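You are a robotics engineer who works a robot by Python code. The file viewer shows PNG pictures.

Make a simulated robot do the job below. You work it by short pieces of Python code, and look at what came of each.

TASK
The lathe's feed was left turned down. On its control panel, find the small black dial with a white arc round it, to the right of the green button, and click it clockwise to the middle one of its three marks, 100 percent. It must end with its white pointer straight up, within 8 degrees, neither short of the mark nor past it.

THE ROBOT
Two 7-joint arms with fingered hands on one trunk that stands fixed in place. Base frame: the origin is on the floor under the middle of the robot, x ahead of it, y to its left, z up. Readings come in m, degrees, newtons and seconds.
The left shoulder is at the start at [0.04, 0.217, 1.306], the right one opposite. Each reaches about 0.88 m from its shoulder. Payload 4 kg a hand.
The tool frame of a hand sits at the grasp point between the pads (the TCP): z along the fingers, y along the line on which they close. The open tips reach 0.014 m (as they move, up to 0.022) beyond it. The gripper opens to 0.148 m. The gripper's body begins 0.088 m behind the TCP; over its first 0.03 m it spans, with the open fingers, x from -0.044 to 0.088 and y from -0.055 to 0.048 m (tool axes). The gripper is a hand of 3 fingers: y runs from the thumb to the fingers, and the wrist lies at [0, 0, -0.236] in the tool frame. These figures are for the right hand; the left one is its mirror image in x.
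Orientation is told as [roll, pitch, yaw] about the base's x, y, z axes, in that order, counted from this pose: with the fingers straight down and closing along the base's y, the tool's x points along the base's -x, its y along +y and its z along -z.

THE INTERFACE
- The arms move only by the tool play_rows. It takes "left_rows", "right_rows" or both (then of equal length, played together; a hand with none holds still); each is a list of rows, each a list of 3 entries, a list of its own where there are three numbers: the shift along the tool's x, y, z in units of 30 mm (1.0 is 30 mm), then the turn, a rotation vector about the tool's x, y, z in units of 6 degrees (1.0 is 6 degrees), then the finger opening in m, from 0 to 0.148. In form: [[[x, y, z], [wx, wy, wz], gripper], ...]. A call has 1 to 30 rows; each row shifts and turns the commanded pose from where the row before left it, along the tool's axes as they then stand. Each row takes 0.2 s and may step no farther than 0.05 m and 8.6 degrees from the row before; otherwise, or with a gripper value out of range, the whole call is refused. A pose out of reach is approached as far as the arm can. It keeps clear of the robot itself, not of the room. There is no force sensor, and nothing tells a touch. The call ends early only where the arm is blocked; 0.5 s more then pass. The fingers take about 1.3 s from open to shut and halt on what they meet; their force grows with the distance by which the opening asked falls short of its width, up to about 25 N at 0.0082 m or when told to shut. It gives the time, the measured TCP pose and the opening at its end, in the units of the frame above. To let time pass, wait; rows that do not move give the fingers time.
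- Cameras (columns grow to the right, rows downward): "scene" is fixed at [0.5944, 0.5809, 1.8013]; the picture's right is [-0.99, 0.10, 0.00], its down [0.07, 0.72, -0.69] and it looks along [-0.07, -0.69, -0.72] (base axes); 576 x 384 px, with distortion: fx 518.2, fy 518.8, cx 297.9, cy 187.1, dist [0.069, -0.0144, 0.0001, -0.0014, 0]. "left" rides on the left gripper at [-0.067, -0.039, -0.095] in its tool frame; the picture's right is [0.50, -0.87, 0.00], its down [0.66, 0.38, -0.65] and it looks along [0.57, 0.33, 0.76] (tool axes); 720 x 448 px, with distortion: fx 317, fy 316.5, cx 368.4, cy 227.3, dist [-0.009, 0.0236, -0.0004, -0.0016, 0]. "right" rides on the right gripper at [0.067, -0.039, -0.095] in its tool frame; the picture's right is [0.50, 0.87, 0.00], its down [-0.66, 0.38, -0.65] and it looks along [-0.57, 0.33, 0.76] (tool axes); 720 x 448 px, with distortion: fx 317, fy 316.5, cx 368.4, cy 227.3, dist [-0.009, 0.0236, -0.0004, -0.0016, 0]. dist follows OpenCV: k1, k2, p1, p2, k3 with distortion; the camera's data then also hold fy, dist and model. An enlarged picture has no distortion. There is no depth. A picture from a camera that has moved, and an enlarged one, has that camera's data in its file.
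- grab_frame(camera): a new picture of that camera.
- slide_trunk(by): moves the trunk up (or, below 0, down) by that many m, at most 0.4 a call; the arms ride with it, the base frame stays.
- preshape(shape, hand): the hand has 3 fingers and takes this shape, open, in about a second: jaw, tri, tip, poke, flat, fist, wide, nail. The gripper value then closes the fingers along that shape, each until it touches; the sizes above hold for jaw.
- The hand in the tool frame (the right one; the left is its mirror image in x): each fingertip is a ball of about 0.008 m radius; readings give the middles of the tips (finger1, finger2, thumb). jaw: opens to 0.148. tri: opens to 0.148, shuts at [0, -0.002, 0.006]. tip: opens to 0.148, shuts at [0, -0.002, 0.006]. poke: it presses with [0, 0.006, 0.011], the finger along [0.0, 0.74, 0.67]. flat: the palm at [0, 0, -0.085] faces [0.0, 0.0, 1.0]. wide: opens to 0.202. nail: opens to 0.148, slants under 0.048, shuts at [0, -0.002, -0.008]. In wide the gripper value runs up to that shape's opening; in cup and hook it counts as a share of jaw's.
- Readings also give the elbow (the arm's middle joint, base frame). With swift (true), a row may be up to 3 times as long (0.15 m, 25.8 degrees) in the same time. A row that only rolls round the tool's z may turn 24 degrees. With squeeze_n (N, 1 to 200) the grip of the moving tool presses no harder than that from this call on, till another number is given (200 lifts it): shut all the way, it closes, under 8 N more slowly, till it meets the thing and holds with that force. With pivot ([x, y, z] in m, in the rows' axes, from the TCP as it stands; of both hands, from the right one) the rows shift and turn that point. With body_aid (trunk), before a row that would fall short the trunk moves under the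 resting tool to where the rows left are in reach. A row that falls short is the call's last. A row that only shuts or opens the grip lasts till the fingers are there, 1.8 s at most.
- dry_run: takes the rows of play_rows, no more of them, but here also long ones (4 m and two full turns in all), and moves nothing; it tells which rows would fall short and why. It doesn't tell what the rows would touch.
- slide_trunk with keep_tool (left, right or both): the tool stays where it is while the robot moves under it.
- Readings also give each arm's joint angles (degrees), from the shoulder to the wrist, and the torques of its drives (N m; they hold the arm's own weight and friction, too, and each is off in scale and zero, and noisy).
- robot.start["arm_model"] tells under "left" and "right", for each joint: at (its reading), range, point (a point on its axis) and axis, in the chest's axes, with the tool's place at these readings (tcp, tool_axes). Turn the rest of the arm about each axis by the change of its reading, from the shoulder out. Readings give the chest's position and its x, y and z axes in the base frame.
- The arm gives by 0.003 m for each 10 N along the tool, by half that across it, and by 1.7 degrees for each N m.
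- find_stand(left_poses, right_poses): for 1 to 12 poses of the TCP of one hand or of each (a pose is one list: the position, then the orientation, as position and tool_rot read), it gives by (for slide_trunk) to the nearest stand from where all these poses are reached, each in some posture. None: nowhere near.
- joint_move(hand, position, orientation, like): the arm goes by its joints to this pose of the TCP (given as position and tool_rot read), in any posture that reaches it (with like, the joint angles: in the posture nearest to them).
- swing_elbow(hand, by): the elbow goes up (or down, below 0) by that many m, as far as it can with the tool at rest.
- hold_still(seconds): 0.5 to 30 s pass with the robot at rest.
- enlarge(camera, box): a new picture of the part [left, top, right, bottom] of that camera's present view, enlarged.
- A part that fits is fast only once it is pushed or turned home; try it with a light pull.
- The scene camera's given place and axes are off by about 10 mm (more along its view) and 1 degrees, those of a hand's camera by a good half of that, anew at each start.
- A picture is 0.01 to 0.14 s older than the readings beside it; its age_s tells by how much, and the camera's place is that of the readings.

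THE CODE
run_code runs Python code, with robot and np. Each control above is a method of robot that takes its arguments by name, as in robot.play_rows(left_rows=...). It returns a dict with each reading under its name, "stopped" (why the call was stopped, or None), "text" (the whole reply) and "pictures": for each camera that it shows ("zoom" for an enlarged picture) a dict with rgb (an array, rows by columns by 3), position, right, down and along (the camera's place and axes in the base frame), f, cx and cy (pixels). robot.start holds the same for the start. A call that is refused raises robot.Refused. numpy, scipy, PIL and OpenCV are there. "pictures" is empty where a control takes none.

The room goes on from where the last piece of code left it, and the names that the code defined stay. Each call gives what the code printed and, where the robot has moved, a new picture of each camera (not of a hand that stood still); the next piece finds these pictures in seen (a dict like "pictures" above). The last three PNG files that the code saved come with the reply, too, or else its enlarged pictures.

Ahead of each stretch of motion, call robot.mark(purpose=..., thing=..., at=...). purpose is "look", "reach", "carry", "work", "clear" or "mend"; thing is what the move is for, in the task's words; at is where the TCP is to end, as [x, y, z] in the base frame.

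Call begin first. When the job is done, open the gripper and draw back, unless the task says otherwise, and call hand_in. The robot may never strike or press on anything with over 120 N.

Request:
begin()

```text
The code runs in /workdir/runs/start0.
time_s: 0.0
left_position: [0.3752, 0.2532, 1.2832]
left_tool_rot: [0.0, 0.1, 0.1]
left_gripper_width: 0.148
left_shape: jaw
left_fingertips: [[-0.0719, 0.0408, 0.0054], [0.0711, 0.0408, 0.0059], [0.0006, -0.0816, 0.0058]]
left_joint angles: [120.4, 52.8, -86.0, 116.6, -110.0, 134.4, -71.1]
left_joint torques: [11.89, -3.69, 4.39, -2.76, -0.03, -0.02, 0.02]
left_elbow: [0.2506, 0.4876, 1.43]
right_position: [0.3025, -0.0846, 1.2902]
right_tool_rot: [-0.1, 0.2, 0.1]
right_gripper_width: 0.1478
right_shape: jaw
right_fingertips: [[0.0707, 0.0415, 0.0057], [-0.0708, 0.0408, 0.0057], [0.0008, -0.0818, 0.0062]]
right_joint angles: [110.1, 24.3, -64.4, 124.0, -104.2, 133.7, 149.5]
right_joint torques: [13.75, -0.3, 4.05, -2.77, 0.03, 0.02, 0.13]
right_elbow: [0.3612, -0.3467, 1.4345]
trunk travel left (down, up): [-0.475, 0.031]
chest position: [0.0056, 0.0001, 1.3051]
chest axes: [[1.0, 0.0, -0.0039], [0.0, 1.0, -0.0008], [0.0039, 0.0008, 1.0]]
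at 0 s; pictures: scene, right, left
```

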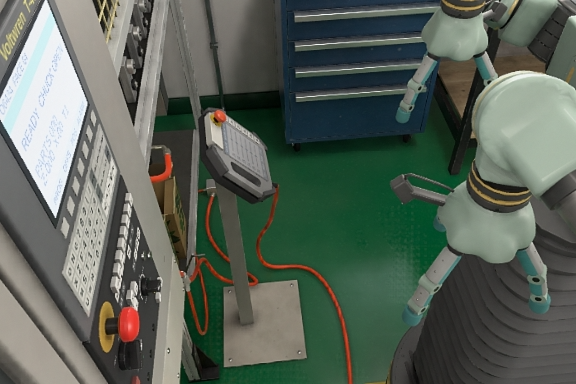

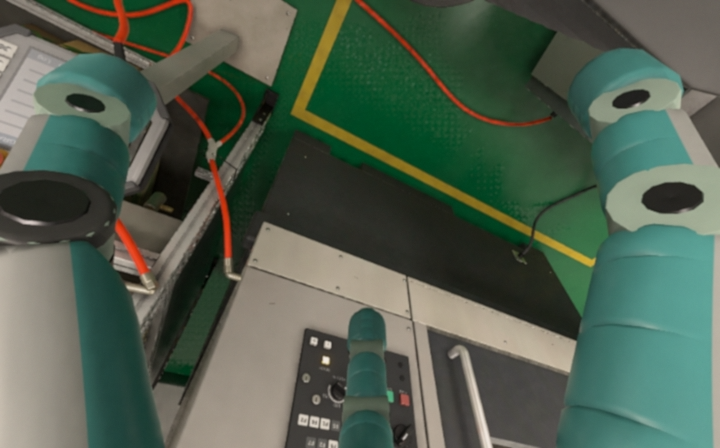

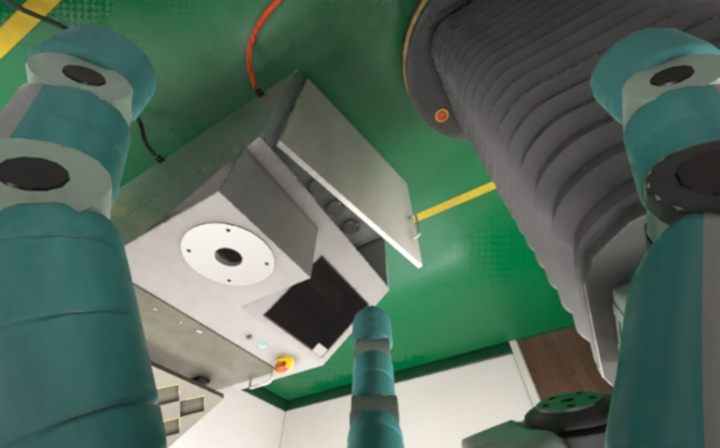

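```python
import pprint
from PIL import Image
print(robot.start.keys())
for k,v in robot.start['pictures'].items():
    print(k,{a:b for a,b in v.items() if a!='rgb'})
pprint.pprint(robot.start['arm_model'])
z1=robot.enlarge(camera='scene',box=[60,210,220,384])
z2=robot.enlarge(camera='right',box=[280,310,440,448])
for z in (z1,z2): print({a:b for a,b in z['pictures']['zoom'].items() if a!='rgb'}, z['pictures']['zoom']['rgb'].shape)
```

```text
dict_keys(['stopped', 'text', 'time_s', 'left_position', 'left_tool_rot', 'left_gripper_width', 'left_shape', 'left_fingertips', 'left_joint angles', 'left_joint torques', 'left_elbow', 'right_position', 'right_tool_rot', 'right_gripper_width', 'right_shape', 'right_fingertips', 'right_joint angles', 'right_joint torques', 'right_elbow', 'trunk travel left (down, up)', 'chest position', 'chest axes', 'pictures', 'arm_model'])
scene {'position': array([0.5944, 0.5809, 1.8013]), 'right': array([-0.9947,  0.103 ,  0.    ]), 'down': array([ 0.0746,  0.7203, -0.6896]), 'along': array([-0.071 , -0.6859, -0.7242]), 'f': 518.2, 'cx': 297.9, 'cy': 187.1, 'fy': 518.8, 'dist': array([ 0.069 , -0.0144,  0.0001, -0.0014,  0.    ]), 'model': 'radial', 'age_s': 0.017}
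right {'position': array([ 0.2338, -0.123 ,  1.3851]), 'right': array([-0.5015,  0.8651,  0.0019]), 'down': array([0.6559, 0.3788, 0.6529]), 'along': array([ 0.5641,  0.3287, -0.7575]), 'f': 317.0, 'cx': 368.4, 'cy': 227.3, 'fy': 316.5, 'dist': array([-0.009 ,  0.0236, -0.0004, -0.0016,  0.    ]), 'model': 'radial', 'age_s': 0.037}
left {'position': array([0.4415, 0.2157, 1.3782]), 'right': array([-0.4978, -0.8673,  0.0025]), 'down': array([-0.6547,  0.3777,  0.6548]), 'along': array([-0.5689,  0.3242, -0.7558]), 'f': 317.0, 'cx': 368.4, 'cy': 227.3, 'fy': 316.5, 'dist': array([-0.009 ,  0.0236, -0.0004, -0.0016,  0.    ]), 'model': 'radial', 'age_s': 0.041}
{'left': {'at': [120.4, 52.83, -86.0, 116.65, -110.03, 134.35, -71.07],
          'axis': [[0.0, -1.0, -0.0008],
                   [-0.5095, -0.0007, 0.8605],
                   [-0.5199, -0.7966, -0.3085],
                   [0.5561, -0.0414, -0.8301],
                   [-0.3464, 0.8963, -0.2768],
                   [0.2764, 0.8197, 0.5016],
                   [-0.0066, 0.0005, 1.0]],
          'point': [[0.0349, 0.1453, 0.0011],
                    [0.0349, 0.2155, 0.0011],
                    [0.0918, 0.3027, 0.0349],
                    [0.2442, 0.4883, 0.1278],
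                    [0.2977, 0.4219, 0.1669],
                    [0.3632, 0.2526, 0.2192],
                    [0.3635, 0.2525, 0.1642]],
          'range': [[-66.0, 170.0],
                    [-23.0, 147.0],
                    [-147.0, 147.0],
                    [2.0, 144.0],
                    [-164.0, 164.0],
                    [-164.0, 164.0],
                    [-172.0, 172.0]],
          'slides': [False, False, False, False, False, False, False],
          'tcp': [0.3647, 0.2524, -0.0165],
          'tool_axes': [[-1.0, -0.0015, -0.0067],
                        [-0.0015, 1.0, -0.0005],
                        [0.0066, -0.0005, -1.0]]},
 'right': {'at': [110.11, 24.3, -64.38, 123.98, -104.17, 133.67, 149.47],
           'axis': [[0.0, -1.0, -0.0008],
                    [0.3475, 0.0008, -0.9377],
                    [0.8546, -0.4117, 0.3164],
                    [-0.4802, -0.3948, 0.7833],
                    [-0.3138, 0.9112, 0.2668],
                    [-0.7429, 0.4406, -0.504],
                    [0.0058, 0.0012, -1.0]],
           'point': [[0.0349, -0.1475, 0.0008],
                     [0.0349, -0.2177, 0.0008],
                     [0.1285, -0.2628, 0.0354],
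                     [0.3529, -0.3433, 0.1324],
                     [0.3497, -0.2588, 0.173],
                     [0.2904, -0.0867, 0.2234],
                     [0.2907, -0.0866, 0.1684]],
           'range': [[-66.0, 170.0],
                     [-23.0, 147.0],
                     [-147.0, 147.0],
                     [2.0, 144.0],
                     [-164.0, 164.0],
                     [-164.0, 164.0],
                     [-172.0, 172.0]],
           'slides': [False, False, False, False, False, False, False],
           'tcp': [0.2918, -0.0864, -0.0123],
           'tool_axes': [[-1.0, 0.0002, -0.0058],
                         [0.0002, 1.0, 0.0012],
                         [0.0058, 0.0012, -1.0]]}}
{'position': array([0.5944, 0.5809, 1.8013]), 'right': array([-0.9947,  0.103 ,  0.    ]), 'down': array([ 0.0746,  0.7203, -0.6896]), 'along': array([-0.071 , -0.6859, -0.7242]), 'f': 1157.8, 'cx': 635.5, 'cy': -50.5, 'age_s': 0.017} (384, 576, 3)
{'position': array([ 0.2338, -0.123 ,  1.3851]), 'right': array([-0.5015,  0.8651,  0.0019]), 'down': array([0.6559, 0.3788, 0.6529]), 'along': array([ 0.5641,  0.3287, -0.7575]), 'f': 1033.1, 'cx': 386.8, 'cy': -270.0, 'age_s': 0.037} (450, 720, 3)
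at 0 s; pictures: 002_zoom.png, 003_zoom.png
```

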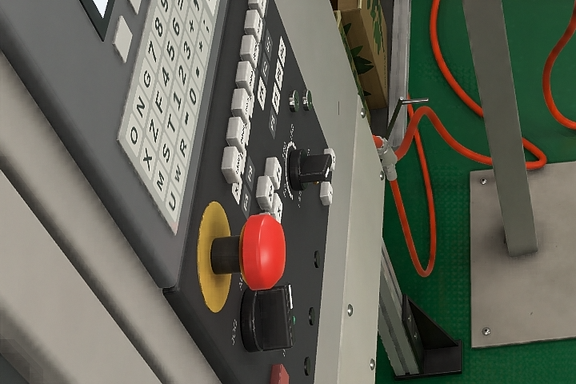

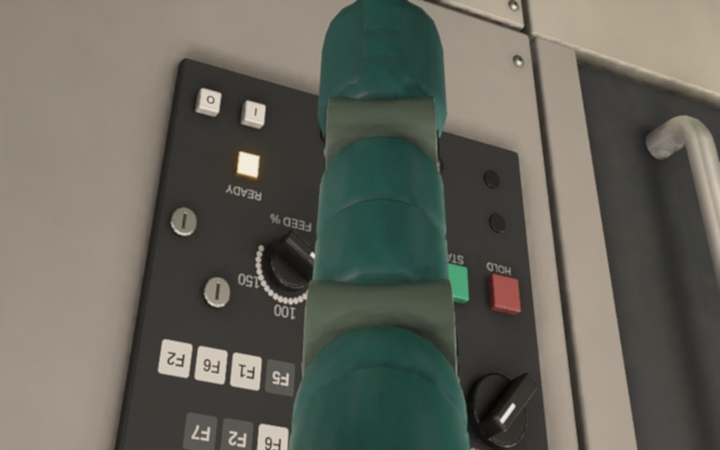

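```python
Z={}
Z['s1']=robot.enlarge(camera='scene',box=[115,262,187,310])['pictures']['zoom']
Z['r1']=robot.enlarge(camera='right',box=[300,360,380,410])['pictures']['zoom']
Z['s2']=robot.enlarge(camera='scene',box=[80,290,200,384])['pictures']['zoom']
Z['s0']=z1['pictures']['zoom'];Z['r0']=z2['pictures']['zoom']
for k,z in Z.items(): print(k,z['f'],z['cx'],z['cy'],z['rgb'].shape)
```

```text
s1 4161.8 1456.0 -594.8 (384, 576, 3)
r1 2840.1 613.3 -1191.4 (450, 720, 3)
s2 2139.4 930.2 -418.2 (384, 576, 3)
s0 1157.8 635.5 -50.5 (384, 576, 3)
r0 1033.1 386.8 -270.0 (450, 720, 3)
at 0 s; pictures: 004_zoom.png, 005_zoom.png, 006_zoom.png
```

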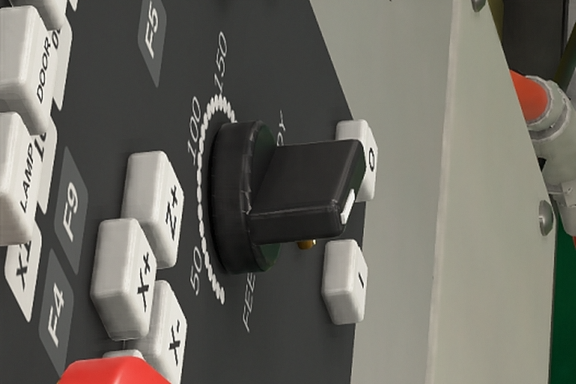

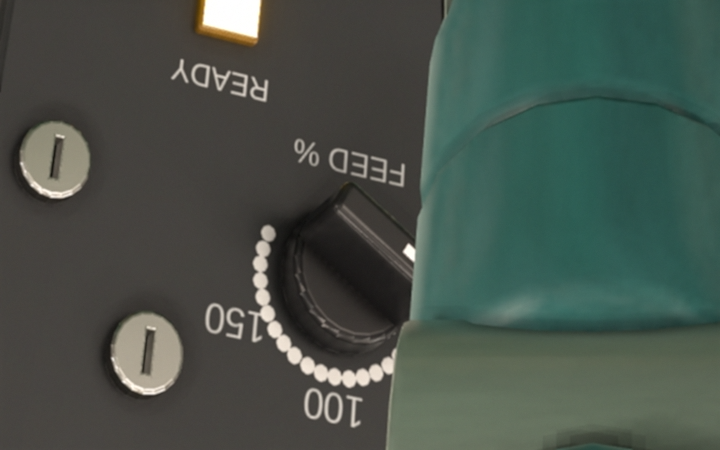

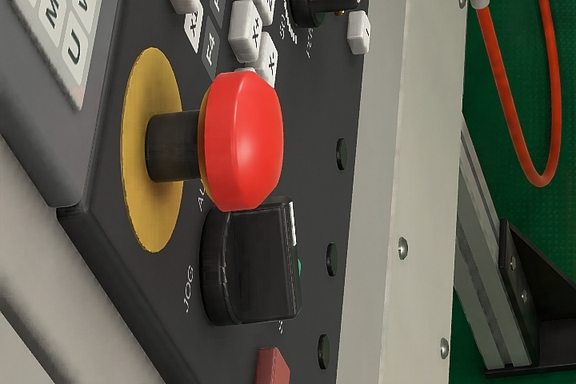

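```python
import cv2
from scipy.spatial.transform import Rotation as Rot
def ray(c,u,v):
    if 'dist' in c:
        K=np.array([[c['f'],0,c['cx']],[0,c['fy'],c['cy']],[0,0,1]])
        x,y=cv2.undistortPoints(np.array([[[u,v]]],float),K,np.array(c['dist']))[0,0]
    else:
        x,y=(u-c['cx'])/c['f'],(v-c['cy'])/c['f']
    d=x*np.array(c['right'])+y*np.array(c['down'])+np.array(c['along'])
    return np.array(c['position']),d/np.linalg.norm(d)
def tri(*obs):
    A=np.zeros((3,3));b=np.zeros(3);rs=[]
    for c,u,v in obs:
        o,d=ray(c,u,v);M=np.eye(3)-np.outer(d,d);A+=M;b+=M@o;rs.append((o,M))
    p=np.linalg.solve(A,b)
    return p,[float(np.linalg.norm(M@(p-o))) for o,M in rs]
def proj(c,p):
    q=np.array(p)-c['position'];x,y,z=q@c['right'],q@c['down'],q@c['along']
    if 'dist' in c:
        K=np.array([[c['f'],0,c['cx']],[0,c['fy'],c['cy']],[0,0,1]])
        return cv2.projectPoints(np.array([[x,y,z]]),np.zeros(3),np.zeros(3),K,np.array(c['dist']))[0][0,0]
    return np.array([c['cx']+c['f']*x/z,c['cy']+c['f']*y/z])
np.set_printoptions(precision=4,suppress=True)
F={'100':[('s1',195,117),('r1',333,407)],'150':[('s1',222,58),('r1',233,320)],
'I':[('s1',354,281),('r0',254,113)],'O':[('s1',367,160),('r0',208,101)],
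'ptr':[('s1',350,190),('r1',408,250)],'tail':[('s1',360,142),('r1',350,184)],
'key1':[('s0',295,101),('r0',217,292)],'key2':[('s0',309,100),('r0',183,221)],
'plugA':[('s2',331,260),('r0',491,179)],'plugB':[('s2',323,351),('r0',497,222)],'plugB2':[('s2',323,351),('r0',491,179)],
'hold':[('s0',282,378),('r0',506,295)],
'F5':[('s1',153,35),('r0',280,378)],
'bigptr':[('s2',293,225),('r0',508,413)],
'screw':[('s2',403,248),('r0',518,61)],'screw2':[('s2',444,348),('r0',514,5)],
}
for k,o in F.items():
    print(k,*tri(*[(Z[a],u,v) for a,u,v in o]))
Image.fromarray(robot.start['pictures']['scene']['rgb']).resize((1440,960),Image.LANCZOS).save('sc.png')
```

```text
100 [0.7788 0.1318 1.1672] [0.0018756120790613647, 0.0018756120790615486]
150 [0.7791 0.1096 1.1549] [0.0024884033559606717, 0.0024884033559607176]
I [0.7732 0.1011 1.0633] [0.0030949950048066725, 0.0030949950048068465]
O [0.773  0.0716 1.0636] [0.0035862511952794896, 0.0035862511952796604]
ptr [0.7553 0.1351 1.1451] [0.0022217871295503585, 0.0022217871295504626]
tail [0.7553 0.1203 1.1365] [0.0006973099277058515, 0.0006973099277057565]
key1 [0.777  0.0918 1.1648] [0.0028031682831050845, 0.0028031682831050272]
key2 [0.7763 0.0676 1.1334] [0.0031038691165442673, 0.00310386911654407]
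plugA [0.7518 0.2325 1.0951] [0.019838459341694814, 0.019838459341694734]
plugB [0.7616 0.2572 1.1029] [0.0050191317327328505, 0.00501913173273295]
plugB2 [0.7629 0.2506 1.08  ] [0.01029528884560733, 0.010295288845607447]
hold [0.7721 0.2736 1.1353] [0.00092502321995612, 0.0009250232199560121]
F5 [0.7801 0.1334 1.1974] [0.003301089316386069, 0.00330108931638609]
bigptr [0.7553 0.2575 1.2026] [0.0023045217444800353, 0.002304521744480003]
screw [0.721  0.2185 1.0476] [0.03840866108610435, 0.0384086610861042]
screw2 [0.7202 0.2284 0.997 ] [0.029958184982327662, 0.029958184982327673]
at 0 s; pictures: sc.png
```

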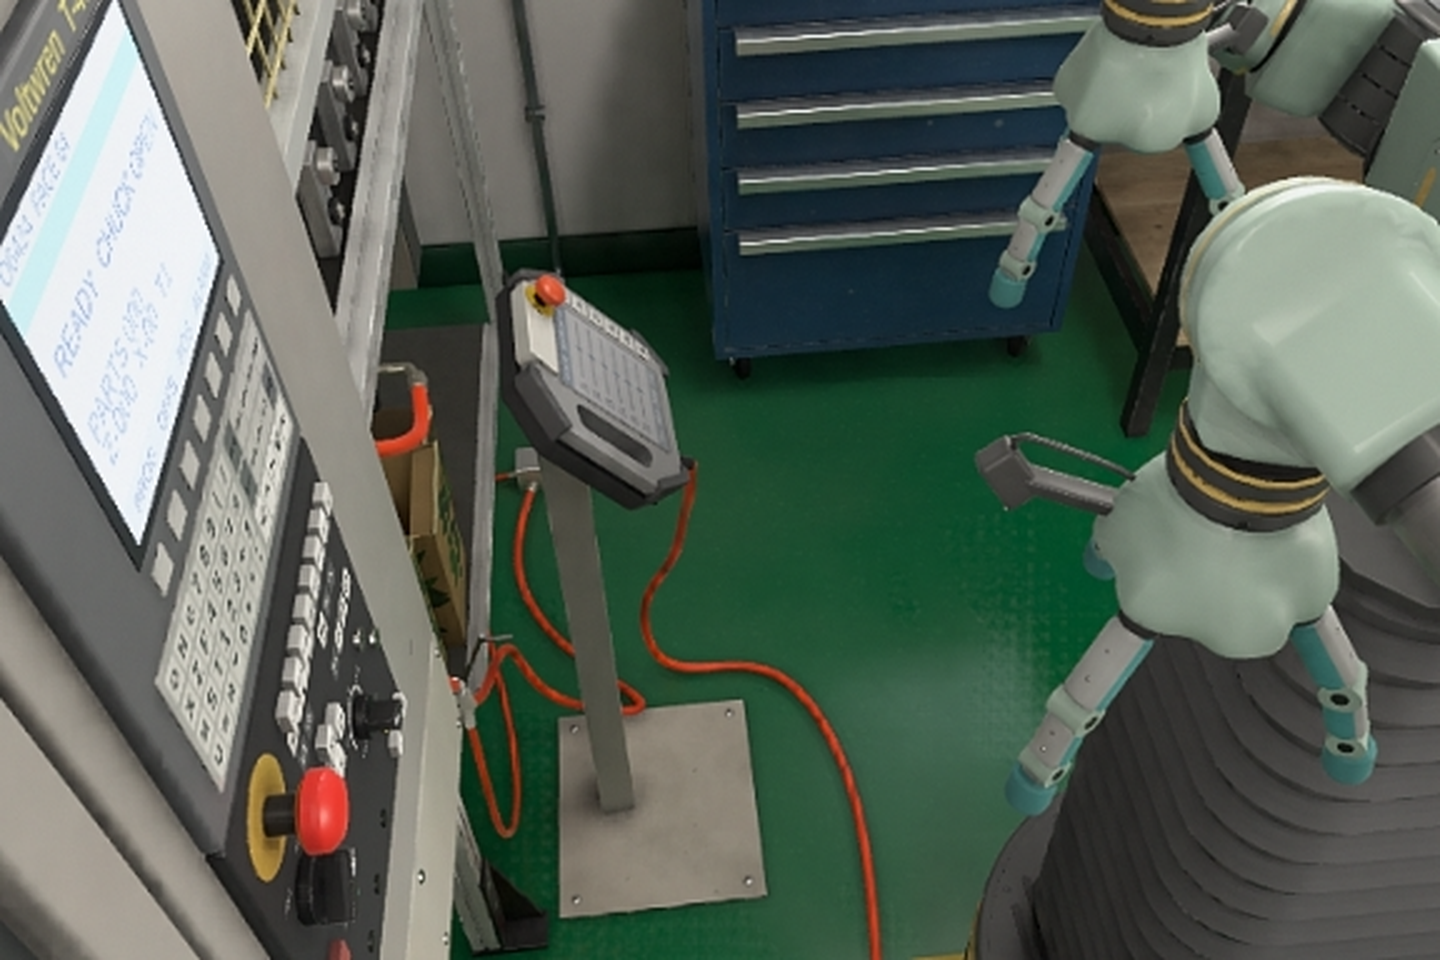

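```python
def rect(c,x,yc,zc,half,n=700,normal=None):
    s=np.linspace(half,-half,n)
    Y,Zz=np.meshgrid(yc+s,zc+s)
    X=np.full_like(Y,x)
    if normal is not None: X=x-((Y-yc)*normal[1]+(Zz-zc)*normal[2])/normal[0]
    P=np.stack([X,Y,Zz],-1)-c['position']
    q=np.stack([P@c['right'],P@c['down'],P@c['along']],-1)
    a,b=q[...,0]/q[...,2],q[...,1]/q[...,2]
    if 'dist' in c:
        k1,k2,p1,p2,k3=c['dist'];r2=a*a+b*b;g=1+k1*r2+k2*r2*r2
        a,b=a*g+2*p1*a*b+p2*(r2+2*a*a),b*g+p1*(r2+2*b*b)+2*p2*a*b
    u=c['cx']+c['f']*a;v=c['cy']+c.get('fy',c['f'])*b
    return cv2.remap(np.ascontiguousarray(c['rgb']),u.astype('f4'),v.astype('f4'),cv2.INTER_CUBIC)
Image.fromarray(np.hstack([rect(Z['r0'],.779,.17,1.16,.15),rect(Z['s0'],.779,.17,1.16,.15)])).save('a.png')
Image.fromarray(np.hstack([rect(Z['r1'],.779,.13,1.14,.05),rect(Z['s1'],.779,.13,1.14,.05)])).save('b.png')
Image.fromarray(np.hstack([rect(Z['r1'],.755,.13,1.14,.05),rect(Z['s1'],.755,.13,1.14,.05)])).save('c.png')
```

```text
at 0 s; pictures: a.png, b.png, c.png
```

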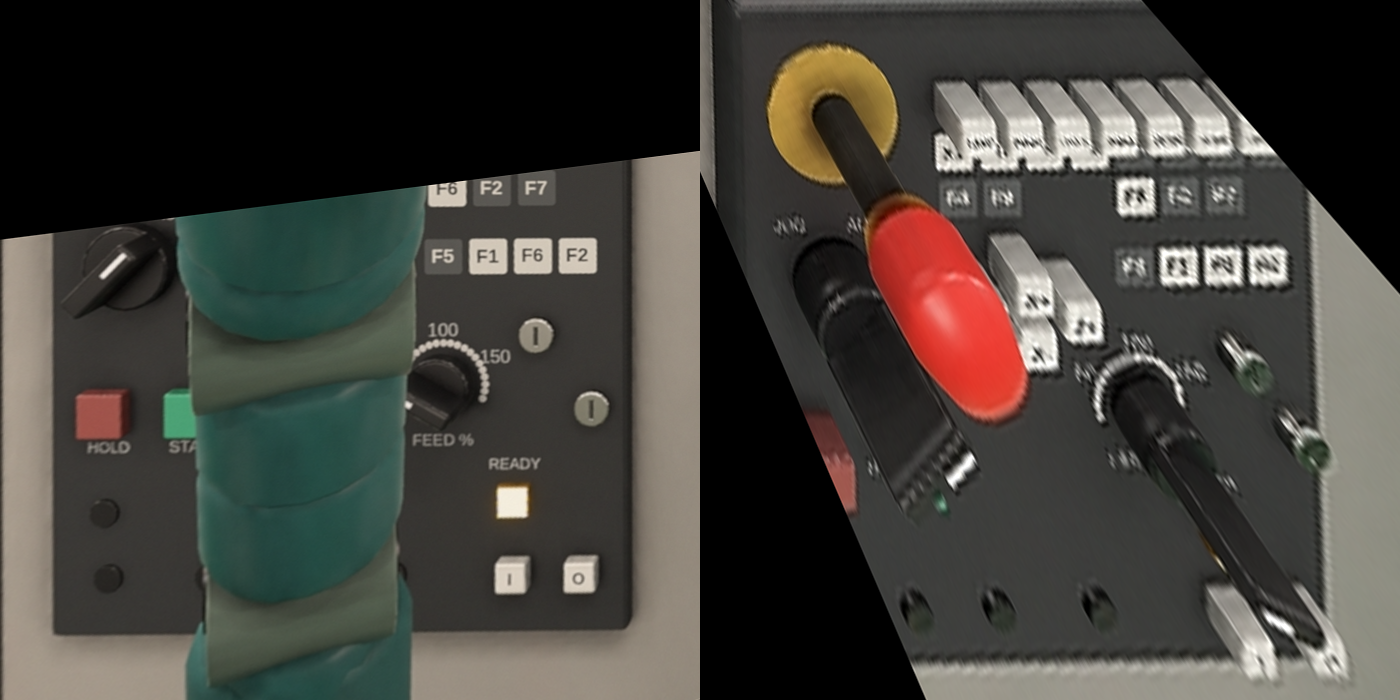

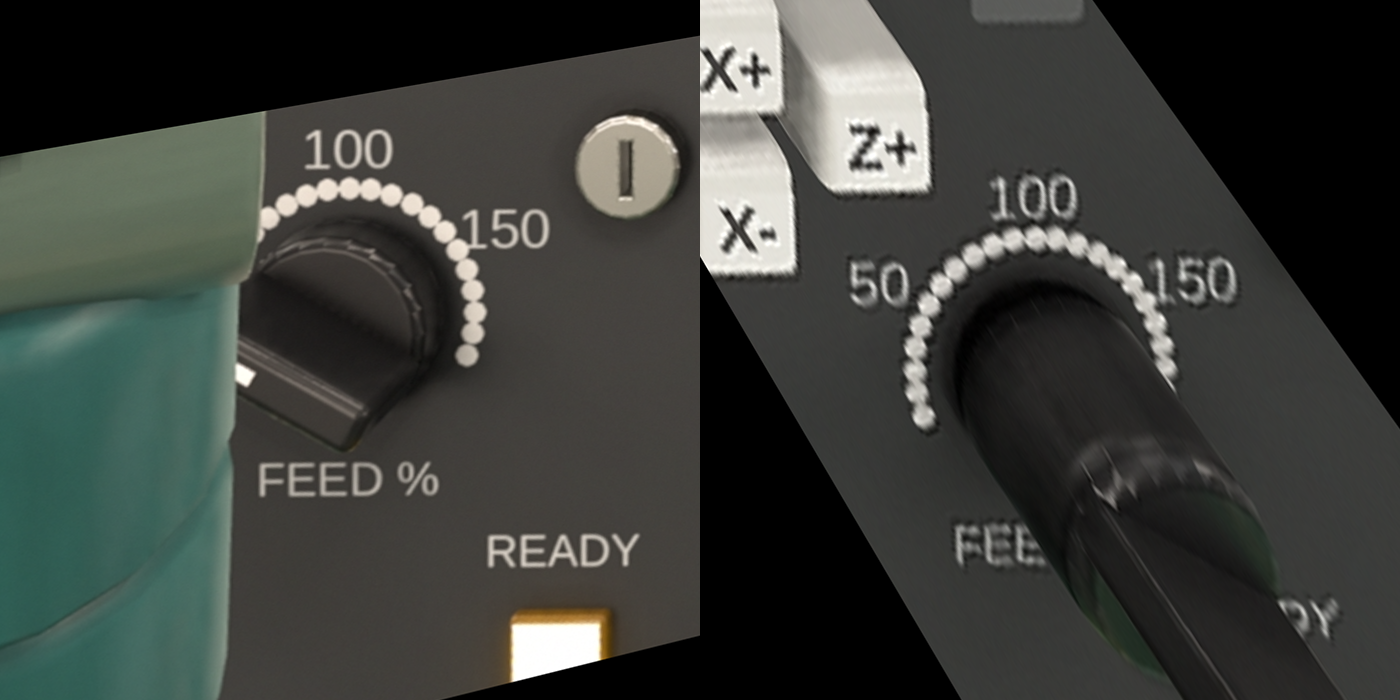

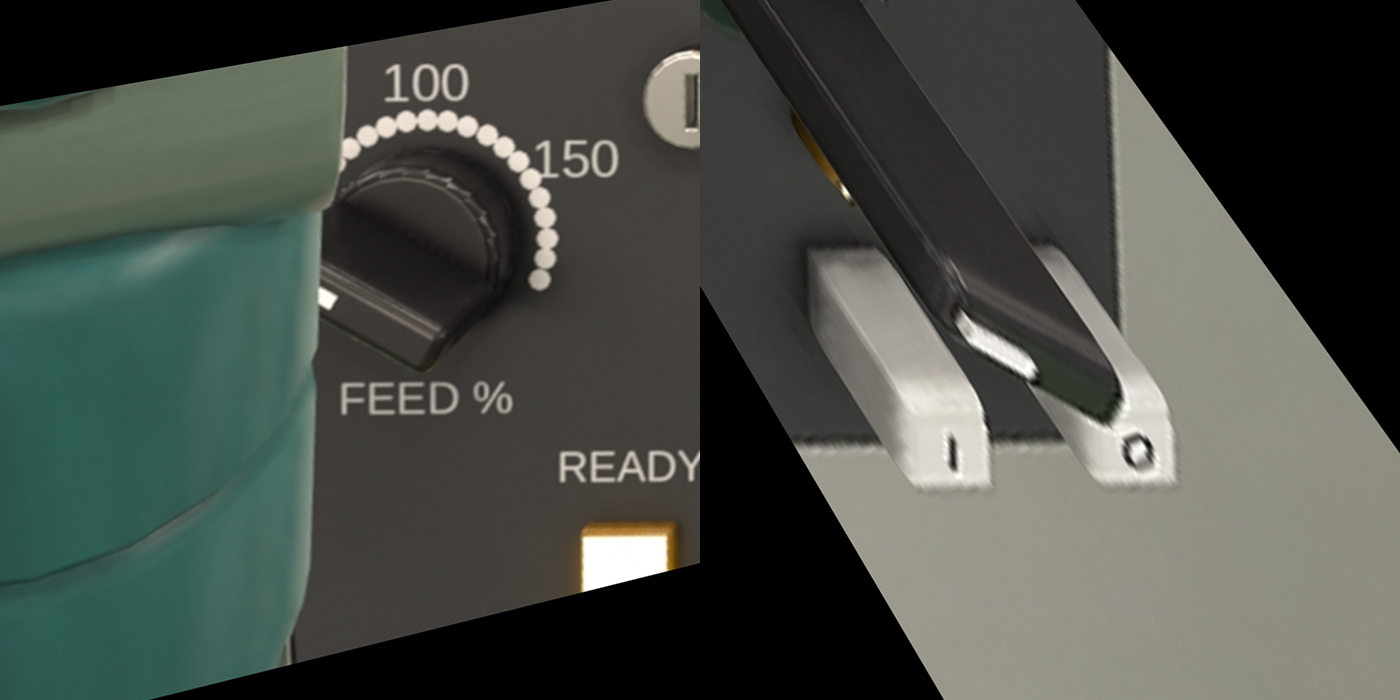

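```python
R0=np.diag([-1.,1,-1])
def Rof(rpy): return Rot.from_euler('xyz',rpy,degrees=True).as_matrix()@R0
def rpy_of(R): return Rot.from_matrix(R@R0.T).as_euler('xyz',degrees=True)
Rface=Rot.from_euler('y',-90,degrees=True).as_matrix()@R0
def Rdial(a): return Rot.from_euler('x',a,degrees=True).as_matrix()@Rface
def rows_of(p,R,poses):
    rows=[]
    for q,Q,g in poses:
        rows.append([list(map(float,R.T@(q-p)/0.03)),list(map(float,Rot.from_matrix(R.T@Q).as_rotvec(degrees=True)/6)),float(g)])
        p,R=q,Q
    return rows
def seg(p,R,g,q,Q,h,n,ease=True):
    rv=Rot.from_matrix(R.T@Q).as_rotvec();out=[]
    for i in range(1,n+1):
        t=i/n
        s=0.5*t+0.5*(3*t*t-2*t**3) if ease else t
        out.append((p+(q-p)*s,R@Rot.from_rotvec(rv*s).as_matrix(),g+(h-g)*s))
    return out
p0=np.array(robot.start['left_position']);Rs=Rof(robot.start['left_tool_rot'])
pre=np.array([0.69,0.130,1.145]);gp=np.array([0.757,0.130,1.145])
A=seg(p0,Rs,.148,pre,Rdial(-60),.04,17)
B=seg(pre,Rdial(-60),.04,gp,Rdial(-60),.04,3)
C=seg(gp,Rdial(-60),.0,gp,Rdial(0),.0,9,False)
rows=rows_of(p0,Rs,A+B+C)
print(max(np.linalg.norm(r[1])*6 for r in rows),max(np.linalg.norm(r[0])*.03 for r in rows))
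d=robot.dry_run(left_rows=rows);print(d)
```

```text
7.679261027101086 0.027296296296296263
{'stopped': None, 'text': 'left hand would fall short: row 11, 12, 13, 14, 15, 16, 17, 18, 19 (row 11: joint 5 at its end (1 is at the shoulder); short by 0.018 m and 5.0 degrees; another posture of the arm reaches the last pose; with body_aid the robot looks for a place from which the rows are in reach)\nleft fingertips at the last pose, as now bent (base frame): [[0.761, 0.171, 1.219], [0.762, 0.171, 1.077], [0.761, 0.048, 1.148]]', 'left hand would fall short': 'row 11, 12, 13, 14, 15, 16, 17, 18, 19 (row 11: joint 5 at its end (1 is at the shoulder); short by 0.018 m and 5.0 degrees; another posture of the arm reaches the last pose; with body_aid the robot looks for a place from which the rows are in reach)', 'left fingertips at the last pose, as now bent (base frame)': [[0.761, 0.171, 1.219], [0.762, 0.171, 1.077], [0.761, 0.048, 1.148]], 'pictures': {}}
at 0 s; pictures: scene
```

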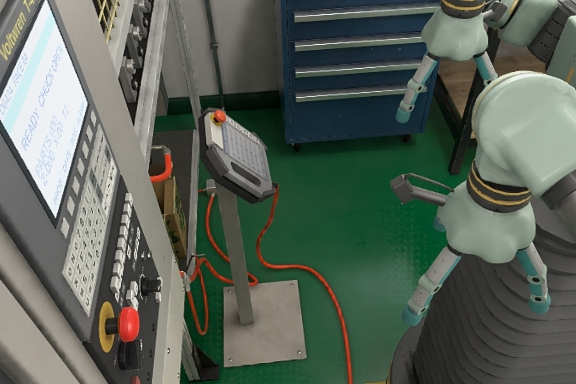

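```python
from scipy.optimize import least_squares
AM=robot.start['arm_model']
cp=np.array(robot.start['chest position']);cA=np.array(robot.start['chest axes']).T
def fk(h,q,dz=0):
    m=AM[h];R=np.eye(3);t=np.zeros(3);pts=[]
    for i in range(7):
        a=np.array(m['axis'][i]);a/=np.linalg.norm(a);p=np.array(m['point'][i])
        pts.append(R@p+t)
        Ri=Rot.from_rotvec(a*np.radians(q[i]-m['at'][i])).as_matrix()
        t=R@(p-Ri@p)+t;R=R@Ri
    o=cp+[0,0,dz]
    return cA@(R@np.array(m['tcp'])+t)+o,cA@R@np.array(m['tool_axes']).T,[cA@x+o for x in pts]
for h in('left','right'):
    p,R,pts=fk(h,AM[h]['at']);print(p,rpy_of(R),pts[3])
def ik(h,p,R,q0,dz=0,ez=None,w=1e-4):
    rg=np.array(AM[h]['range'])
    def f(q):
        a,B,pts=fk(h,q,dz)
        e=[(a-p)*10,Rot.from_matrix(B@R.T).as_rotvec(),(q-q0)*w]
        if ez is not None: e.append([(pts[3][2]-ez)*3])
        return np.concatenate(e)
    s=least_squares(f,np.clip(q0,rg[:,0]+1,rg[:,1]-1),bounds=(rg[:,0],rg[:,1]))
    a,B,pts=fk(h,s.x,dz)
    return s.x,np.linalg.norm(a-p),np.degrees(np.linalg.norm(Rot.from_matrix(B@R.T).as_rotvec())),pts[3]
np.set_printoptions(precision=3,suppress=True,linewidth=160)
for h in('left','right'):
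  for ez in (1.38,1.3,1.2,1.1):
    for nm,P,a in(('pre',pre,-60),('g',gp,-60),('end',gp,0)):
        q,e,er,el=ik(h,P,Rdial(a),np.array(AM[h]['at']),ez=ez)
        print(h,ez,nm,q.round(0),round(e,4),round(er,1),el)
```

```text
[0.3702 0.2525 1.287 ] [-0.0744 -0.1575  0.0863] [0.2503 0.4885 1.4316]
[ 0.2974 -0.0863  1.2917] [ 0.0229 -0.1089 -0.0115] [ 0.359  -0.3431  1.4364]
left 1.38 pre [ 115.    1. -147.   96. -164.   83.   84.] 0.0086 26.3 [0.383 0.208 1.436]
left 1.38 g [ 110.    3. -147.   81. -164.   68.   82.] 0.0075 22.5 [0.393 0.218 1.407]
left 1.38 end [ 110.    3. -147.   81. -164.   68.   22.] 0.0075 22.5 [0.393 0.218 1.407]
left 1.3 pre [  90.   39.  -97.  101. -164.   56.   32.] 0.0095 32.8 [0.343 0.423 1.3  ]
left 1.3 g [  91.   31. -102.   84. -164.   49.   37.] 0.0081 28.4 [0.37  0.376 1.307]
left 1.3 end [  91.   31. -102.   84. -164.   49.  -23.] 0.0081 28.4 [0.37  0.376 1.307]
left 1.2 pre [  60.   40.  -60.  101. -164.   45.    4.] 0.0095 30.9 [0.302 0.433 1.17 ]
left 1.2 g [  63.   33.  -61.   84. -164.   38.    4.] 0.0082 26.7 [0.333 0.391 1.171]
left 1.2 end [  63.   33.  -61.   84. -164.   38.  -56.] 0.0082 26.7 [0.333 0.391 1.171]
left 1.1 pre [  26.  -23.   16.  100. -164.   39.  -89.] 0.0051 9.4 [0.215 0.081 1.013]
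left 1.1 g [  37.  -23.   21.   83. -164.   31.  -90.] 0.0044 6.6 [0.266 0.083 1.05 ]
left 1.1 end [  37.  -23.   21.   83. -164.   31. -150.] 0.0044 6.6 [0.266 0.083 1.05 ]
right 1.38 pre [ 107.  -23. -143.   73. -164.   78.  142.] 0.0039 11.7 [ 0.362 -0.058  1.378]
right 1.38 g [ 100.  -23. -147.   55. -164.   64.  144.] 0.0059 8.9 [ 0.37  -0.06   1.338]
right 1.38 end [  94.  -21. -128.   47. -164.   70.  172.] 0.0068 17.2 [ 0.374 -0.065  1.312]
right 1.3 pre [ 104.  -23. -139.   68. -164.   82.  135.] 0.0053 12.8 [ 0.365 -0.057  1.361]
right 1.3 g [  97.  -23. -143.   50. -164.   65.  138.] 0.0033 9.0 [ 0.37  -0.058  1.32 ]
right 1.3 end [  92.  -23. -128.   41. -164.   70.  172.] 0.0046 16.3 [ 0.368 -0.053  1.298]
right 1.2 pre [ 100.  -23. -134.   62. -164.   84.  128.] 0.0115 15.5 [ 0.367 -0.055  1.342]
right 1.2 g [  93.  -23. -136.   43. -164.   65.  129.] 0.0097 11.0 [ 0.369 -0.056  1.3  ]
right 1.2 end [  90.  -23. -126.   38. -164.   67.  172.] 0.0093 16.3 [ 0.367 -0.053  1.29 ]
right 1.1 pre [  30.  -23.  -15.   72. -164.    3.   -2.] 0.0091 26.5 [ 0.232 -0.068  1.032]
right 1.1 g [ 50. -23. -35.  50. -50. -49. -65.] 0.0019 1.6 [ 0.309 -0.059  1.114]
right 1.1 end [ 50. -23. -35.  50. -50. -49.  -5.] 0.0019 1.6 [ 0.309 -0.059  1.114]
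at 0 s; pictures: none, as the robot has not moved
```

```python
rng=np.random.default_rng(0)
import time
t0=time.time()
h='left';rg=np.array(AM[h]['range'])
for dz in(0,-0.15,-0.3):
  for ez in (0.05,-0.1,-0.2):
    sols=[]
    for k in range(7):
        q0=np.array([80,30,-60,90,rng.uniform(-160,160),rng.uniform(-120,120),rng.uniform(-160,160)])
        q,e,er,el=ik(h,gp,Rdial(-30),q0,dz=dz,ez=1.306+dz+ez,w=1e-5)
        if e<1e-3 and er<.3 and not any(np.abs(q-s).max()<15 for s in sols):
            sols.append(q);print(dz,ez,q.round(0),el)
print(time.time()-t0)
```

```text
0 0.05 [ 102.   11. -147.   86.   21.  -83.  -70.] [0.4   0.268 1.356]
0 0.05 [ 102.   11. -147.   86.  153.   83.   62.] [0.4   0.268 1.356]
0 -0.1 [ 73.  27. -93.  86. 139.  73.  22.] [0.365 0.353 1.206]
0 -0.1 [  73.   27.  -93.   86.   -0.  -73. -117.] [0.365 0.353 1.206]
0 -0.2 [  52.   22.  -57.   86.  -11.  -60. -149.] [0.327 0.327 1.106]
0 -0.2 [ 52.  22. -57.  86. 137.  60.  -1.] [0.327 0.327 1.106]
-0.15 0.05 [ 100.   28. -108.   94.  160.   76.   24.] [0.374 0.359 1.206]
-0.15 -0.1 [ 71.  25. -61.  94. 153.  74. -14.] [0.368 0.346 1.056]
-0.15 -0.2 [ 53.   6. -23.  93.   7. -67. 167.] [0.347 0.239 0.956]
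-0.3 0.05 [  97.   26.  -75.   88.   36.  -76. -148.] [0.377 0.352 1.056]
-0.3 -0.1 [ 70.  -2. -14.  88.  16. -81. 158.] [0.392 0.196 0.906]
-0.3 -0.1 [ 70.  -2. -14.  88. 150.  81. -69.] [0.392 0.196 0.906]
5.191158056259155
at 0 s; pictures: none, as the robot has not moved
```

```python
qs=np.array(AM['left']['at'])
for ez in (1.3,1.22,1.15):
    qp,e,er,el=ik('left',pre,Rdial(-60),np.array([73,27,-93,95,0,-80,-87.]),ez=ez,w=1e-5)
    print('goal',qp.round(0),e,er,el)
    for s in np.linspace(0,1,11):
        q=qs+(qp-qs)*s;p,R,pts=fk('left',q)
        tips=np.array([p+R@t for t in ([.071,.041,.006],[-.071,.041,.006],[0,-.082,.006])])
        print(round(s,1),p,R[:,2],'el',pts[3],'wr',pts[5],'tipmax x',tips[:,0].max().round(3),'ymin',tips[:,1].min().round(3))
```

```text
goal [  92.   26. -125.  103.   17.  -97.  -57.] 2.0415336753130907e-08 3.754729136495726e-05 [0.381 0.351 1.3  ]
0.0 [0.37  0.252 1.287] [ 0.003 -0.001 -1.   ] el [0.25  0.489 1.432] wr [0.37  0.253 1.523] tipmax x 0.441 ymin 0.17
0.1 [0.398 0.194 1.26 ] [ 0.011 -0.184 -0.983] el [0.269 0.477 1.425] wr [0.396 0.237 1.492] tipmax x 0.476 ymin 0.113
0.2 [0.417 0.124 1.244] [-0.006 -0.414 -0.91 ] el [0.286 0.464 1.417] wr [0.418 0.221 1.459] tipmax x 0.497 ymin 0.051
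0.3 [0.434 0.055 1.242] [-0.011 -0.641 -0.767] el [0.303 0.451 1.407] wr [0.437 0.207 1.423] tipmax x 0.515 ymin -0.007
0.4 [ 0.461 -0.001  1.25 ] [ 0.043 -0.82  -0.57 ] el [0.318 0.438 1.395] wr [0.451 0.192 1.385] tipmax x 0.542 ymin -0.051
0.5 [ 0.504 -0.036  1.26 ] [ 0.181 -0.914 -0.363] el [0.332 0.424 1.382] wr [0.462 0.179 1.345] tipmax x 0.583 ymin -0.075
0.6 [ 0.56  -0.045  1.259] [ 0.39  -0.9   -0.195] el [0.345 0.41  1.368] wr [0.468 0.167 1.305] tipmax x 0.634 ymin -0.074
0.7 [ 0.618 -0.026  1.242] [ 0.627 -0.773 -0.094] el [0.356 0.395 1.352] wr [0.47  0.156 1.264] tipmax x 0.682 ymin -0.064
0.8 [0.665 0.016 1.211] [ 0.832 -0.552 -0.055] el [0.366 0.381 1.336] wr [0.468 0.146 1.224] tipmax x 0.712 ymin -0.034
0.9 [0.689 0.072 1.175] [ 0.961 -0.275 -0.039] el [0.375 0.366 1.318] wr [0.463 0.137 1.184] tipmax x 0.717 ymin 0.021
1.0 [0.69  0.13  1.145] [ 1. -0. -0.] el [0.381 0.351 1.3  ] wr [0.454 0.13  1.145] tipmax x 0.696 ymin 0.089
goal [  76.   31. -100.  103.    6.  -90.  -79.] 6.374731538553373e-09 9.473001085438133e-06 [0.356 0.381 1.22 ]
0.0 [0.37  0.252 1.287] [ 0.003 -0.001 -1.   ] el [0.25  0.489 1.432] wr [0.37  0.253 1.523] tipmax x 0.441 ymin 0.17
0.1 [0.4   0.194 1.262] [ 0.023 -0.2   -0.98 ] el [0.269 0.479 1.419] wr [0.395 0.241 1.493] tipmax x 0.479 ymin 0.115
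0.2 [0.42  0.125 1.249] [ 0.014 -0.443 -0.896] el [0.286 0.469 1.403] wr [0.417 0.229 1.461] tipmax x 0.502 ymin 0.055
0.3 [0.438 0.057 1.253] [ 0.01  -0.679 -0.734] el [0.302 0.459 1.386] wr [0.436 0.217 1.426] tipmax x 0.52 ymin -0.0
0.4 [0.464 0.002 1.269] [ 0.053 -0.861 -0.507] el [0.316 0.449 1.366] wr [0.451 0.205 1.388] tipmax x 0.546 ymin -0.041
0.5 [ 0.503 -0.031  1.288] [ 0.174 -0.95  -0.26 ] el [0.329 0.438 1.345] wr [0.462 0.193 1.349] tipmax x 0.585 ymin -0.062
0.6 [ 0.556 -0.038  1.297] [ 0.368 -0.928 -0.05 ] el [0.339 0.427 1.322] wr [0.469 0.18  1.309] tipmax x 0.634 ymin -0.062
0.7 [ 0.613 -0.02   1.286] [ 0.6   -0.797  0.076] el [0.347 0.416 1.298] wr [0.472 0.168 1.268] tipmax x 0.683 ymin -0.058
0.8 [0.662 0.02  1.252] [ 0.812 -0.574  0.107] el [0.353 0.404 1.273] wr [0.47  0.155 1.227] tipmax x 0.715 ymin -0.029
0.9 [0.689 0.073 1.201] [ 0.954 -0.294  0.064] el [0.356 0.393 1.247] wr [0.465 0.143 1.186] tipmax x 0.72 ymin 0.023
1.0 [0.69  0.13  1.145] [ 1. -0. -0.] el [0.356 0.381 1.22 ] wr [0.454 0.13  1.145] tipmax x 0.696 ymin 0.089
goal [ 60.  31. -78. 103.  -1. -82. -98.] 6.8723853279087e-09 1.1339426450699031e-05 [0.329 0.38  1.15 ]
0.0 [0.37  0.252 1.287] [ 0.003 -0.001 -1.   ] el [0.25  0.489 1.432] wr [0.37  0.253 1.523] tipmax x 0.441 ymin 0.17
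0.1 [0.401 0.192 1.263] [ 0.026 -0.211 -0.977] el [0.271 0.479 1.414] wr [0.395 0.242 1.494] tipmax x 0.48 ymin 0.113
0.2 [0.42  0.121 1.253] [ 0.015 -0.463 -0.886] el [0.29  0.469 1.392] wr [0.417 0.23  1.462] tipmax x 0.502 ymin 0.054
0.3 [0.436 0.052 1.26 ] [ 0.002 -0.705 -0.709] el [0.307 0.459 1.368] wr [0.436 0.218 1.427] tipmax x 0.518 ymin -0.0
0.4 [ 0.458 -0.003  1.282] [ 0.031 -0.888 -0.458] el [0.321 0.449 1.341] wr [0.451 0.206 1.39 ] tipmax x 0.54 ymin -0.04
0.5 [ 0.494 -0.036  1.309] [ 0.135 -0.974 -0.18 ] el [0.332 0.438 1.312] wr [0.462 0.194 1.351] tipmax x 0.575 ymin -0.06
0.6 [ 0.545 -0.041  1.325] [ 0.319 -0.946  0.062] el [0.339 0.427 1.282] wr [0.469 0.181 1.311] tipmax x 0.623 ymin -0.062
0.7 [ 0.603 -0.021  1.319] [ 0.553 -0.806  0.21 ] el [0.342 0.415 1.249] wr [0.472 0.169 1.269] tipmax x 0.673 ymin -0.06
0.8 [0.655 0.02  1.283] [ 0.781 -0.579  0.235] el [0.342 0.404 1.216] wr [0.471 0.156 1.228] tipmax x 0.709 ymin -0.029
0.9 [0.687 0.073 1.221] [ 0.943 -0.297  0.149] el [0.337 0.392 1.183] wr [0.465 0.143 1.186] tipmax x 0.718 ymin 0.024
1.0 [0.69  0.13  1.145] [ 1. -0. -0.] el [0.329 0.38  1.15 ] wr [0.454 0.13  1.145] tipmax x 0.696 ymin 0.089
at 0 s; pictures: none, as the robot has not moved
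```

```python
def plan(ez,wj=0.08,wo=0.12,N=18,goal=None,Rg=None):
    goal=pre if goal is None else goal; Rg=Rdial(-60) if Rg is None else Rg
    qp,e,er,el=ik('left',goal,Rg,np.array([73,27,-93,95,0,-80,-87.]),ez=ez,w=1e-5)
    ts=np.linspace(0,1,N+1)
    basis=np.stack([np.sin(np.pi*k*ts) for k in(1,2,3)],1)
    def path(c): return qs+np.outer(ts,qp-qs)+basis@c.reshape(3,7)
    def f(c):
        Q=path(c);F=[fk('left',q) for q in Q]
        P=np.array([x[0] for x in F]);Rr=Rot.from_matrix(np.array([x[1] for x in F]))
        return np.concatenate([np.diff(P,axis=0).ravel(),wo*(Rr[:-1].inv()*Rr[1:]).as_rotvec().ravel(),wj*np.radians(np.diff(Q,axis=0)).ravel()])
    s=least_squares(f,np.zeros(21),max_nfev=25)
    return path(s.x)
Q=plan(1.22)
for q in Q:
    p,R,pts=fk('left',q);print(q.round(0),p,R[:,2],'el',pts[3])
def poses_from(Q,goal,Rg,g0,g1):
    F=[fk('left',q) for q in Q];n=len(Q)-1
    dp=p0-F[0][0];dR=Rot.from_matrix(Rs@F[0][1].T).as_rotvec()
    out=[(F[i][0]+dp*(1-i/n),Rot.from_rotvec(dR*(1-i/n)).as_matrix()@F[i][1],g0+(g1-g0)*i/n) for i in range(1,n+1)]
    out[-1]=(goal,Rg,g1);return out
A=poses_from(Q,pre,Rdial(-60),.148,.04)
rows=rows_of(p0,Rs,A+B+C)
print([round(np.linalg.norm(r[1])*6,1) for r in rows],max(np.linalg.norm(r[0])*.03 for r in rows))
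print(robot.dry_run(left_rows=rows)['text'])
```

```text
[ 120.   53.  -86.  117. -110.  134.  -71.] [0.37  0.252 1.287] [ 0.003 -0.001 -1.   ] el [0.25  0.489 1.432]
[ 120.   55.  -88.  116. -105.  123.  -69.] [0.391 0.248 1.276] [ 0.052 -0.104 -0.993] el [0.242 0.499 1.421]
[ 119.   58.  -90.  115. -101.  112.  -68.] [0.411 0.242 1.267] [ 0.102 -0.215 -0.971] el [0.233 0.509 1.411]
[118.  60. -92. 114. -96. 100. -66.] [0.431 0.235 1.259] [ 0.15  -0.329 -0.933] el [0.224 0.519 1.4  ]
[116.  63. -95. 113. -90.  88. -66.] [0.451 0.228 1.251] [ 0.198 -0.44  -0.876] el [0.216 0.526 1.39 ]
[115.  65. -98. 112. -85.  76. -66.] [0.471 0.222 1.244] [ 0.249 -0.541 -0.803] el [0.209 0.533 1.379]
[ 113.   66. -101.  111.  -79.   64.  -67.] [0.491 0.216 1.235] [ 0.305 -0.628 -0.716] el [0.204 0.538 1.368]
[ 110.   67. -104.  111.  -73.   51.  -69.] [0.511 0.21  1.227] [ 0.366 -0.695 -0.619] el [0.201 0.541 1.358]
[ 107.   68. -106.  111.  -66.   38.  -71.] [0.529 0.204 1.218] [ 0.433 -0.739 -0.516] el [0.201 0.542 1.348]
[ 104.   67. -109.  111.  -58.   25.  -73.] [0.547 0.197 1.209] [ 0.506 -0.757 -0.414] el [0.206 0.541 1.338]
[ 101.   66. -110.  112.  -51.   11.  -75.] [0.564 0.189 1.2  ] [ 0.582 -0.749 -0.318] el [0.214 0.538 1.329]
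[  97.   64. -111.  113.  -43.   -2.  -77.] [0.581 0.181 1.192] [ 0.659 -0.715 -0.234] el [0.226 0.531 1.319]
[  94.   61. -112.  114.  -36.  -16.  -79.] [0.598 0.173 1.184] [ 0.735 -0.658 -0.165] el [0.242 0.522 1.309]
[  90.   57. -111.  114.  -28.  -29.  -80.] [0.615 0.165 1.176] [ 0.807 -0.58  -0.111] el [0.261 0.508 1.297]
[  87.   53. -110.  113.  -21.  -42.  -80.] [0.633 0.159 1.169] [ 0.871 -0.486 -0.071] el [0.282 0.49  1.284]
[  84.   48. -108.  112.  -14.  -54.  -81.] [0.651 0.152 1.163] [ 0.925 -0.377 -0.04 ] el [0.303 0.468 1.269]
[  81.   43. -106.  110.   -7.  -66.  -80.] [0.668 0.145 1.157] [ 0.966 -0.258 -0.017] el [0.323 0.443 1.253]
[  78.   37. -103.  107.   -0.  -78.  -80.] [0.682 0.138 1.152] [ 0.991 -0.13  -0.003] el [0.341 0.413 1.237]
[  76.   31. -100.  103.    6.  -90.  -79.] [0.69  0.13  1.145] [ 1. -0. -0.] el [0.356 0.381 1.22 ]
[np.float64(6.7), np.float64(7.1), np.float64(7.4), np.float64(7.7), np.float64(7.8), np.float64(7.8), np.float64(7.7), np.float64(7.5), np.float64(7.3), np.float64(7.1), np.float64(6.9), np.float64(6.8), np.float64(6.8), np.float64(7.0), np.float64(7.2), np.float64(7.4), np.float64(7.5), np.float64(7.5), np.float64(0.0), np.float64(0.0), np.float64(0.0), np.float64(6.7), np.float64(6.7), np.float64(6.7), np.float64(6.7), np.float64(6.7), np.float64(6.7), np.float64(6.7), np.float64(6.7), np.float64(6.7)] 0.027296296296296263
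left hand would fall short: row 16, 17, 18 (row 16: joint 5 at its end (1 is at the shoulder); short by 0.019 m and 8.0 degrees; another posture of the arm reaches the last pose; with body_aid the robot looks for a place from which the rows are in reach)
left fingertips at the last pose, as now bent (base frame): [[0.761, 0.171, 1.219], [0.762, 0.171, 1.077], [0.761, 0.048, 1.148]]
at 0 s; pictures: scene
```

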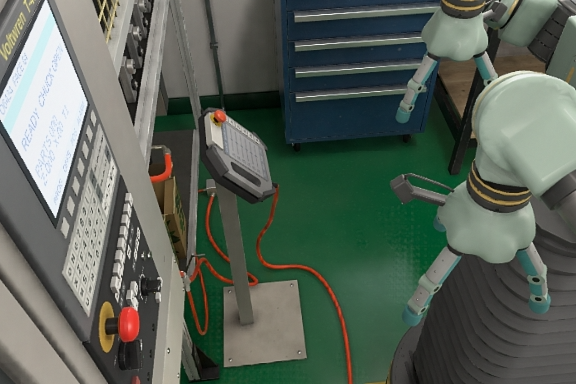

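```python
def minnorm(poses,q=None,sub=4,p=None,R=None):
    q=qs.copy() if q is None else q.copy();out=[]
    p,R,_=fk('left',q)
    for P,Rg,g in poses:
        for a,B_,_ in seg(p,R,0,P,Rg,0,sub,False):
            for it in range(3):
                x,X,pts=fk('left',q)
                J=np.zeros((6,7))
                for j in range(7):
                    d=q.copy();d[j]+=.01;y,Y,_=fk('left',d)
                    J[:3,j]=(y-x)/np.radians(.01);J[3:,j]=.3*Rot.from_matrix(Y@X.T).as_rotvec()/np.radians(.01)
                e=np.concatenate([a-x,.3*Rot.from_matrix(B_@X.T).as_rotvec()])
                q=q+np.degrees(J.T@np.linalg.solve(J@J.T+1e-4*np.eye(6),e))
        p,R=P,Rg;out.append(q.copy())
    return np.array(out)
for q in minnorm(A): print(q.round(0),fk('left',q)[2][3])
res={}
for ez in(1.15,1.22,1.3,1.34):
    for wj in(0.08,0.2):
        Qx=plan(ez,wj=wj)
        Ax=poses_from(Qx,pre,Rdial(-60),.148,.04)
        t=robot.dry_run(left_rows=rows_of(p0,Rs,Ax+B+C))['text'].split('\n')[0]
        res[ez,wj]=Ax
        print(ez,wj,Ax[9][0],Ax[9][1][:,2],t[:150])
```

```text
[ 115.   55.  -83.  115. -109.  127.  -71.] [0.251 0.498 1.408]
[ 110.   57.  -79.  114. -107.  119.  -70.] [0.247 0.507 1.387]
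[ 104.   59.  -75.  113. -105.  110.  -69.] [0.243 0.515 1.365]
[  98.   61.  -72.  112. -101.  101.  -68.] [0.237 0.523 1.344]
[ 92.  63. -68. 111. -98.  91. -67.] [0.23  0.529 1.324]
[ 86.  64. -65. 111. -94.  80. -66.] [0.223 0.533 1.304]
[ 79.  65. -63. 110. -91.  69. -66.] [0.217 0.536 1.285]
[ 72.  66. -61. 110. -88.  57. -65.] [0.212 0.537 1.267]
[ 66.  65. -59. 111. -87.  46. -62.] [0.209 0.536 1.249]
[ 62.  64. -58. 111. -91.  34. -55.] [0.209 0.533 1.233]
[  58.   62.  -59.  112. -104.   24.  -40.] [0.213 0.526 1.217]
[  50.   57.  -52.  113. -129.   24.  -20.] [0.218 0.511 1.181]
[  41.   50.  -42.  114. -149.   30.  -11.] [0.223 0.482 1.133]
[  36.   41.  -36.  113. -165.   37.   -8.] [0.229 0.444 1.091]
[  34.   33.  -32.  112. -179.   43.   -7.] [0.236 0.402 1.058]
[  32.   25.  -29.  110. -193.   48.   -7.] [0.242 0.354 1.033]
[  31.   16.  -27.  107. -206.   52.   -7.] [0.246 0.304 1.016]
[  30.    8.  -25.  103. -220.   55.   -7.] [0.246 0.253 1.005]
1.15 0.08 [0.564 0.192 1.198] [ 0.576 -0.77  -0.275] left hand would fall short: row 16, 17, 18 (row 16: joint 5 at its end (1 is at the shoulder); short by 0.014 m and 6.0 degrees; another posture of th
1.15 0.2 [0.586 0.167 1.198] [ 0.556 -0.794 -0.246] left hand would fall short: row 16, 17, 18 (row 16: joint 5 at its end (1 is at the shoulder); short by 0.006 m and 3.0 degrees; another posture of th
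1.22 0.08 [0.566 0.189 1.198] [ 0.581 -0.748 -0.32 ] left hand would fall short: row 16, 17, 18 (row 16: joint 5 at its end (1 is at the shoulder); short by 0.019 m and 8.0 degrees; another posture of th
1.22 0.2 [0.587 0.165 1.197] [ 0.567 -0.772 -0.287] left hand would fall short: row 15, 16, 17, 18 (row 15: joint 5 at its end (1 is at the shoulder); short by 0.004 m and 2.0 degrees; another posture o
1.3 0.08 [0.57  0.184 1.199] [ 0.582 -0.706 -0.403] left hand would fall short: row 15, 16, 17, 18 (row 15: joint 5 at its end (1 is at the shoulder); short by 0.016 m and 6.0 degrees; another posture o
1.3 0.2 [0.592 0.158 1.194] [ 0.573 -0.741 -0.35 ] left hand would fall short: row 15, 16, 17, 18 (row 15: joint 5 at its end (1 is at the shoulder); short by 0.012 m and 6.0 degrees; another posture o
1.34 0.08 [0.571 0.181 1.199] [ 0.574 -0.659 -0.486] left hand would fall short: row 14, 15, 16, 17, 18 (row 14: joint 5 at its end (1 is at the shoulder); short by 0.004 m and 1.0 degrees; another postu
1.34 0.2 [0.595 0.153 1.192] [ 0.571 -0.717 -0.399] left hand would fall short: row 15, 16, 17, 18 (row 15: joint 5 at its end (1 is at the shoulder); short by 0.014 m and 7.0 degrees; another posture o
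at 0 s; pictures: scene
```

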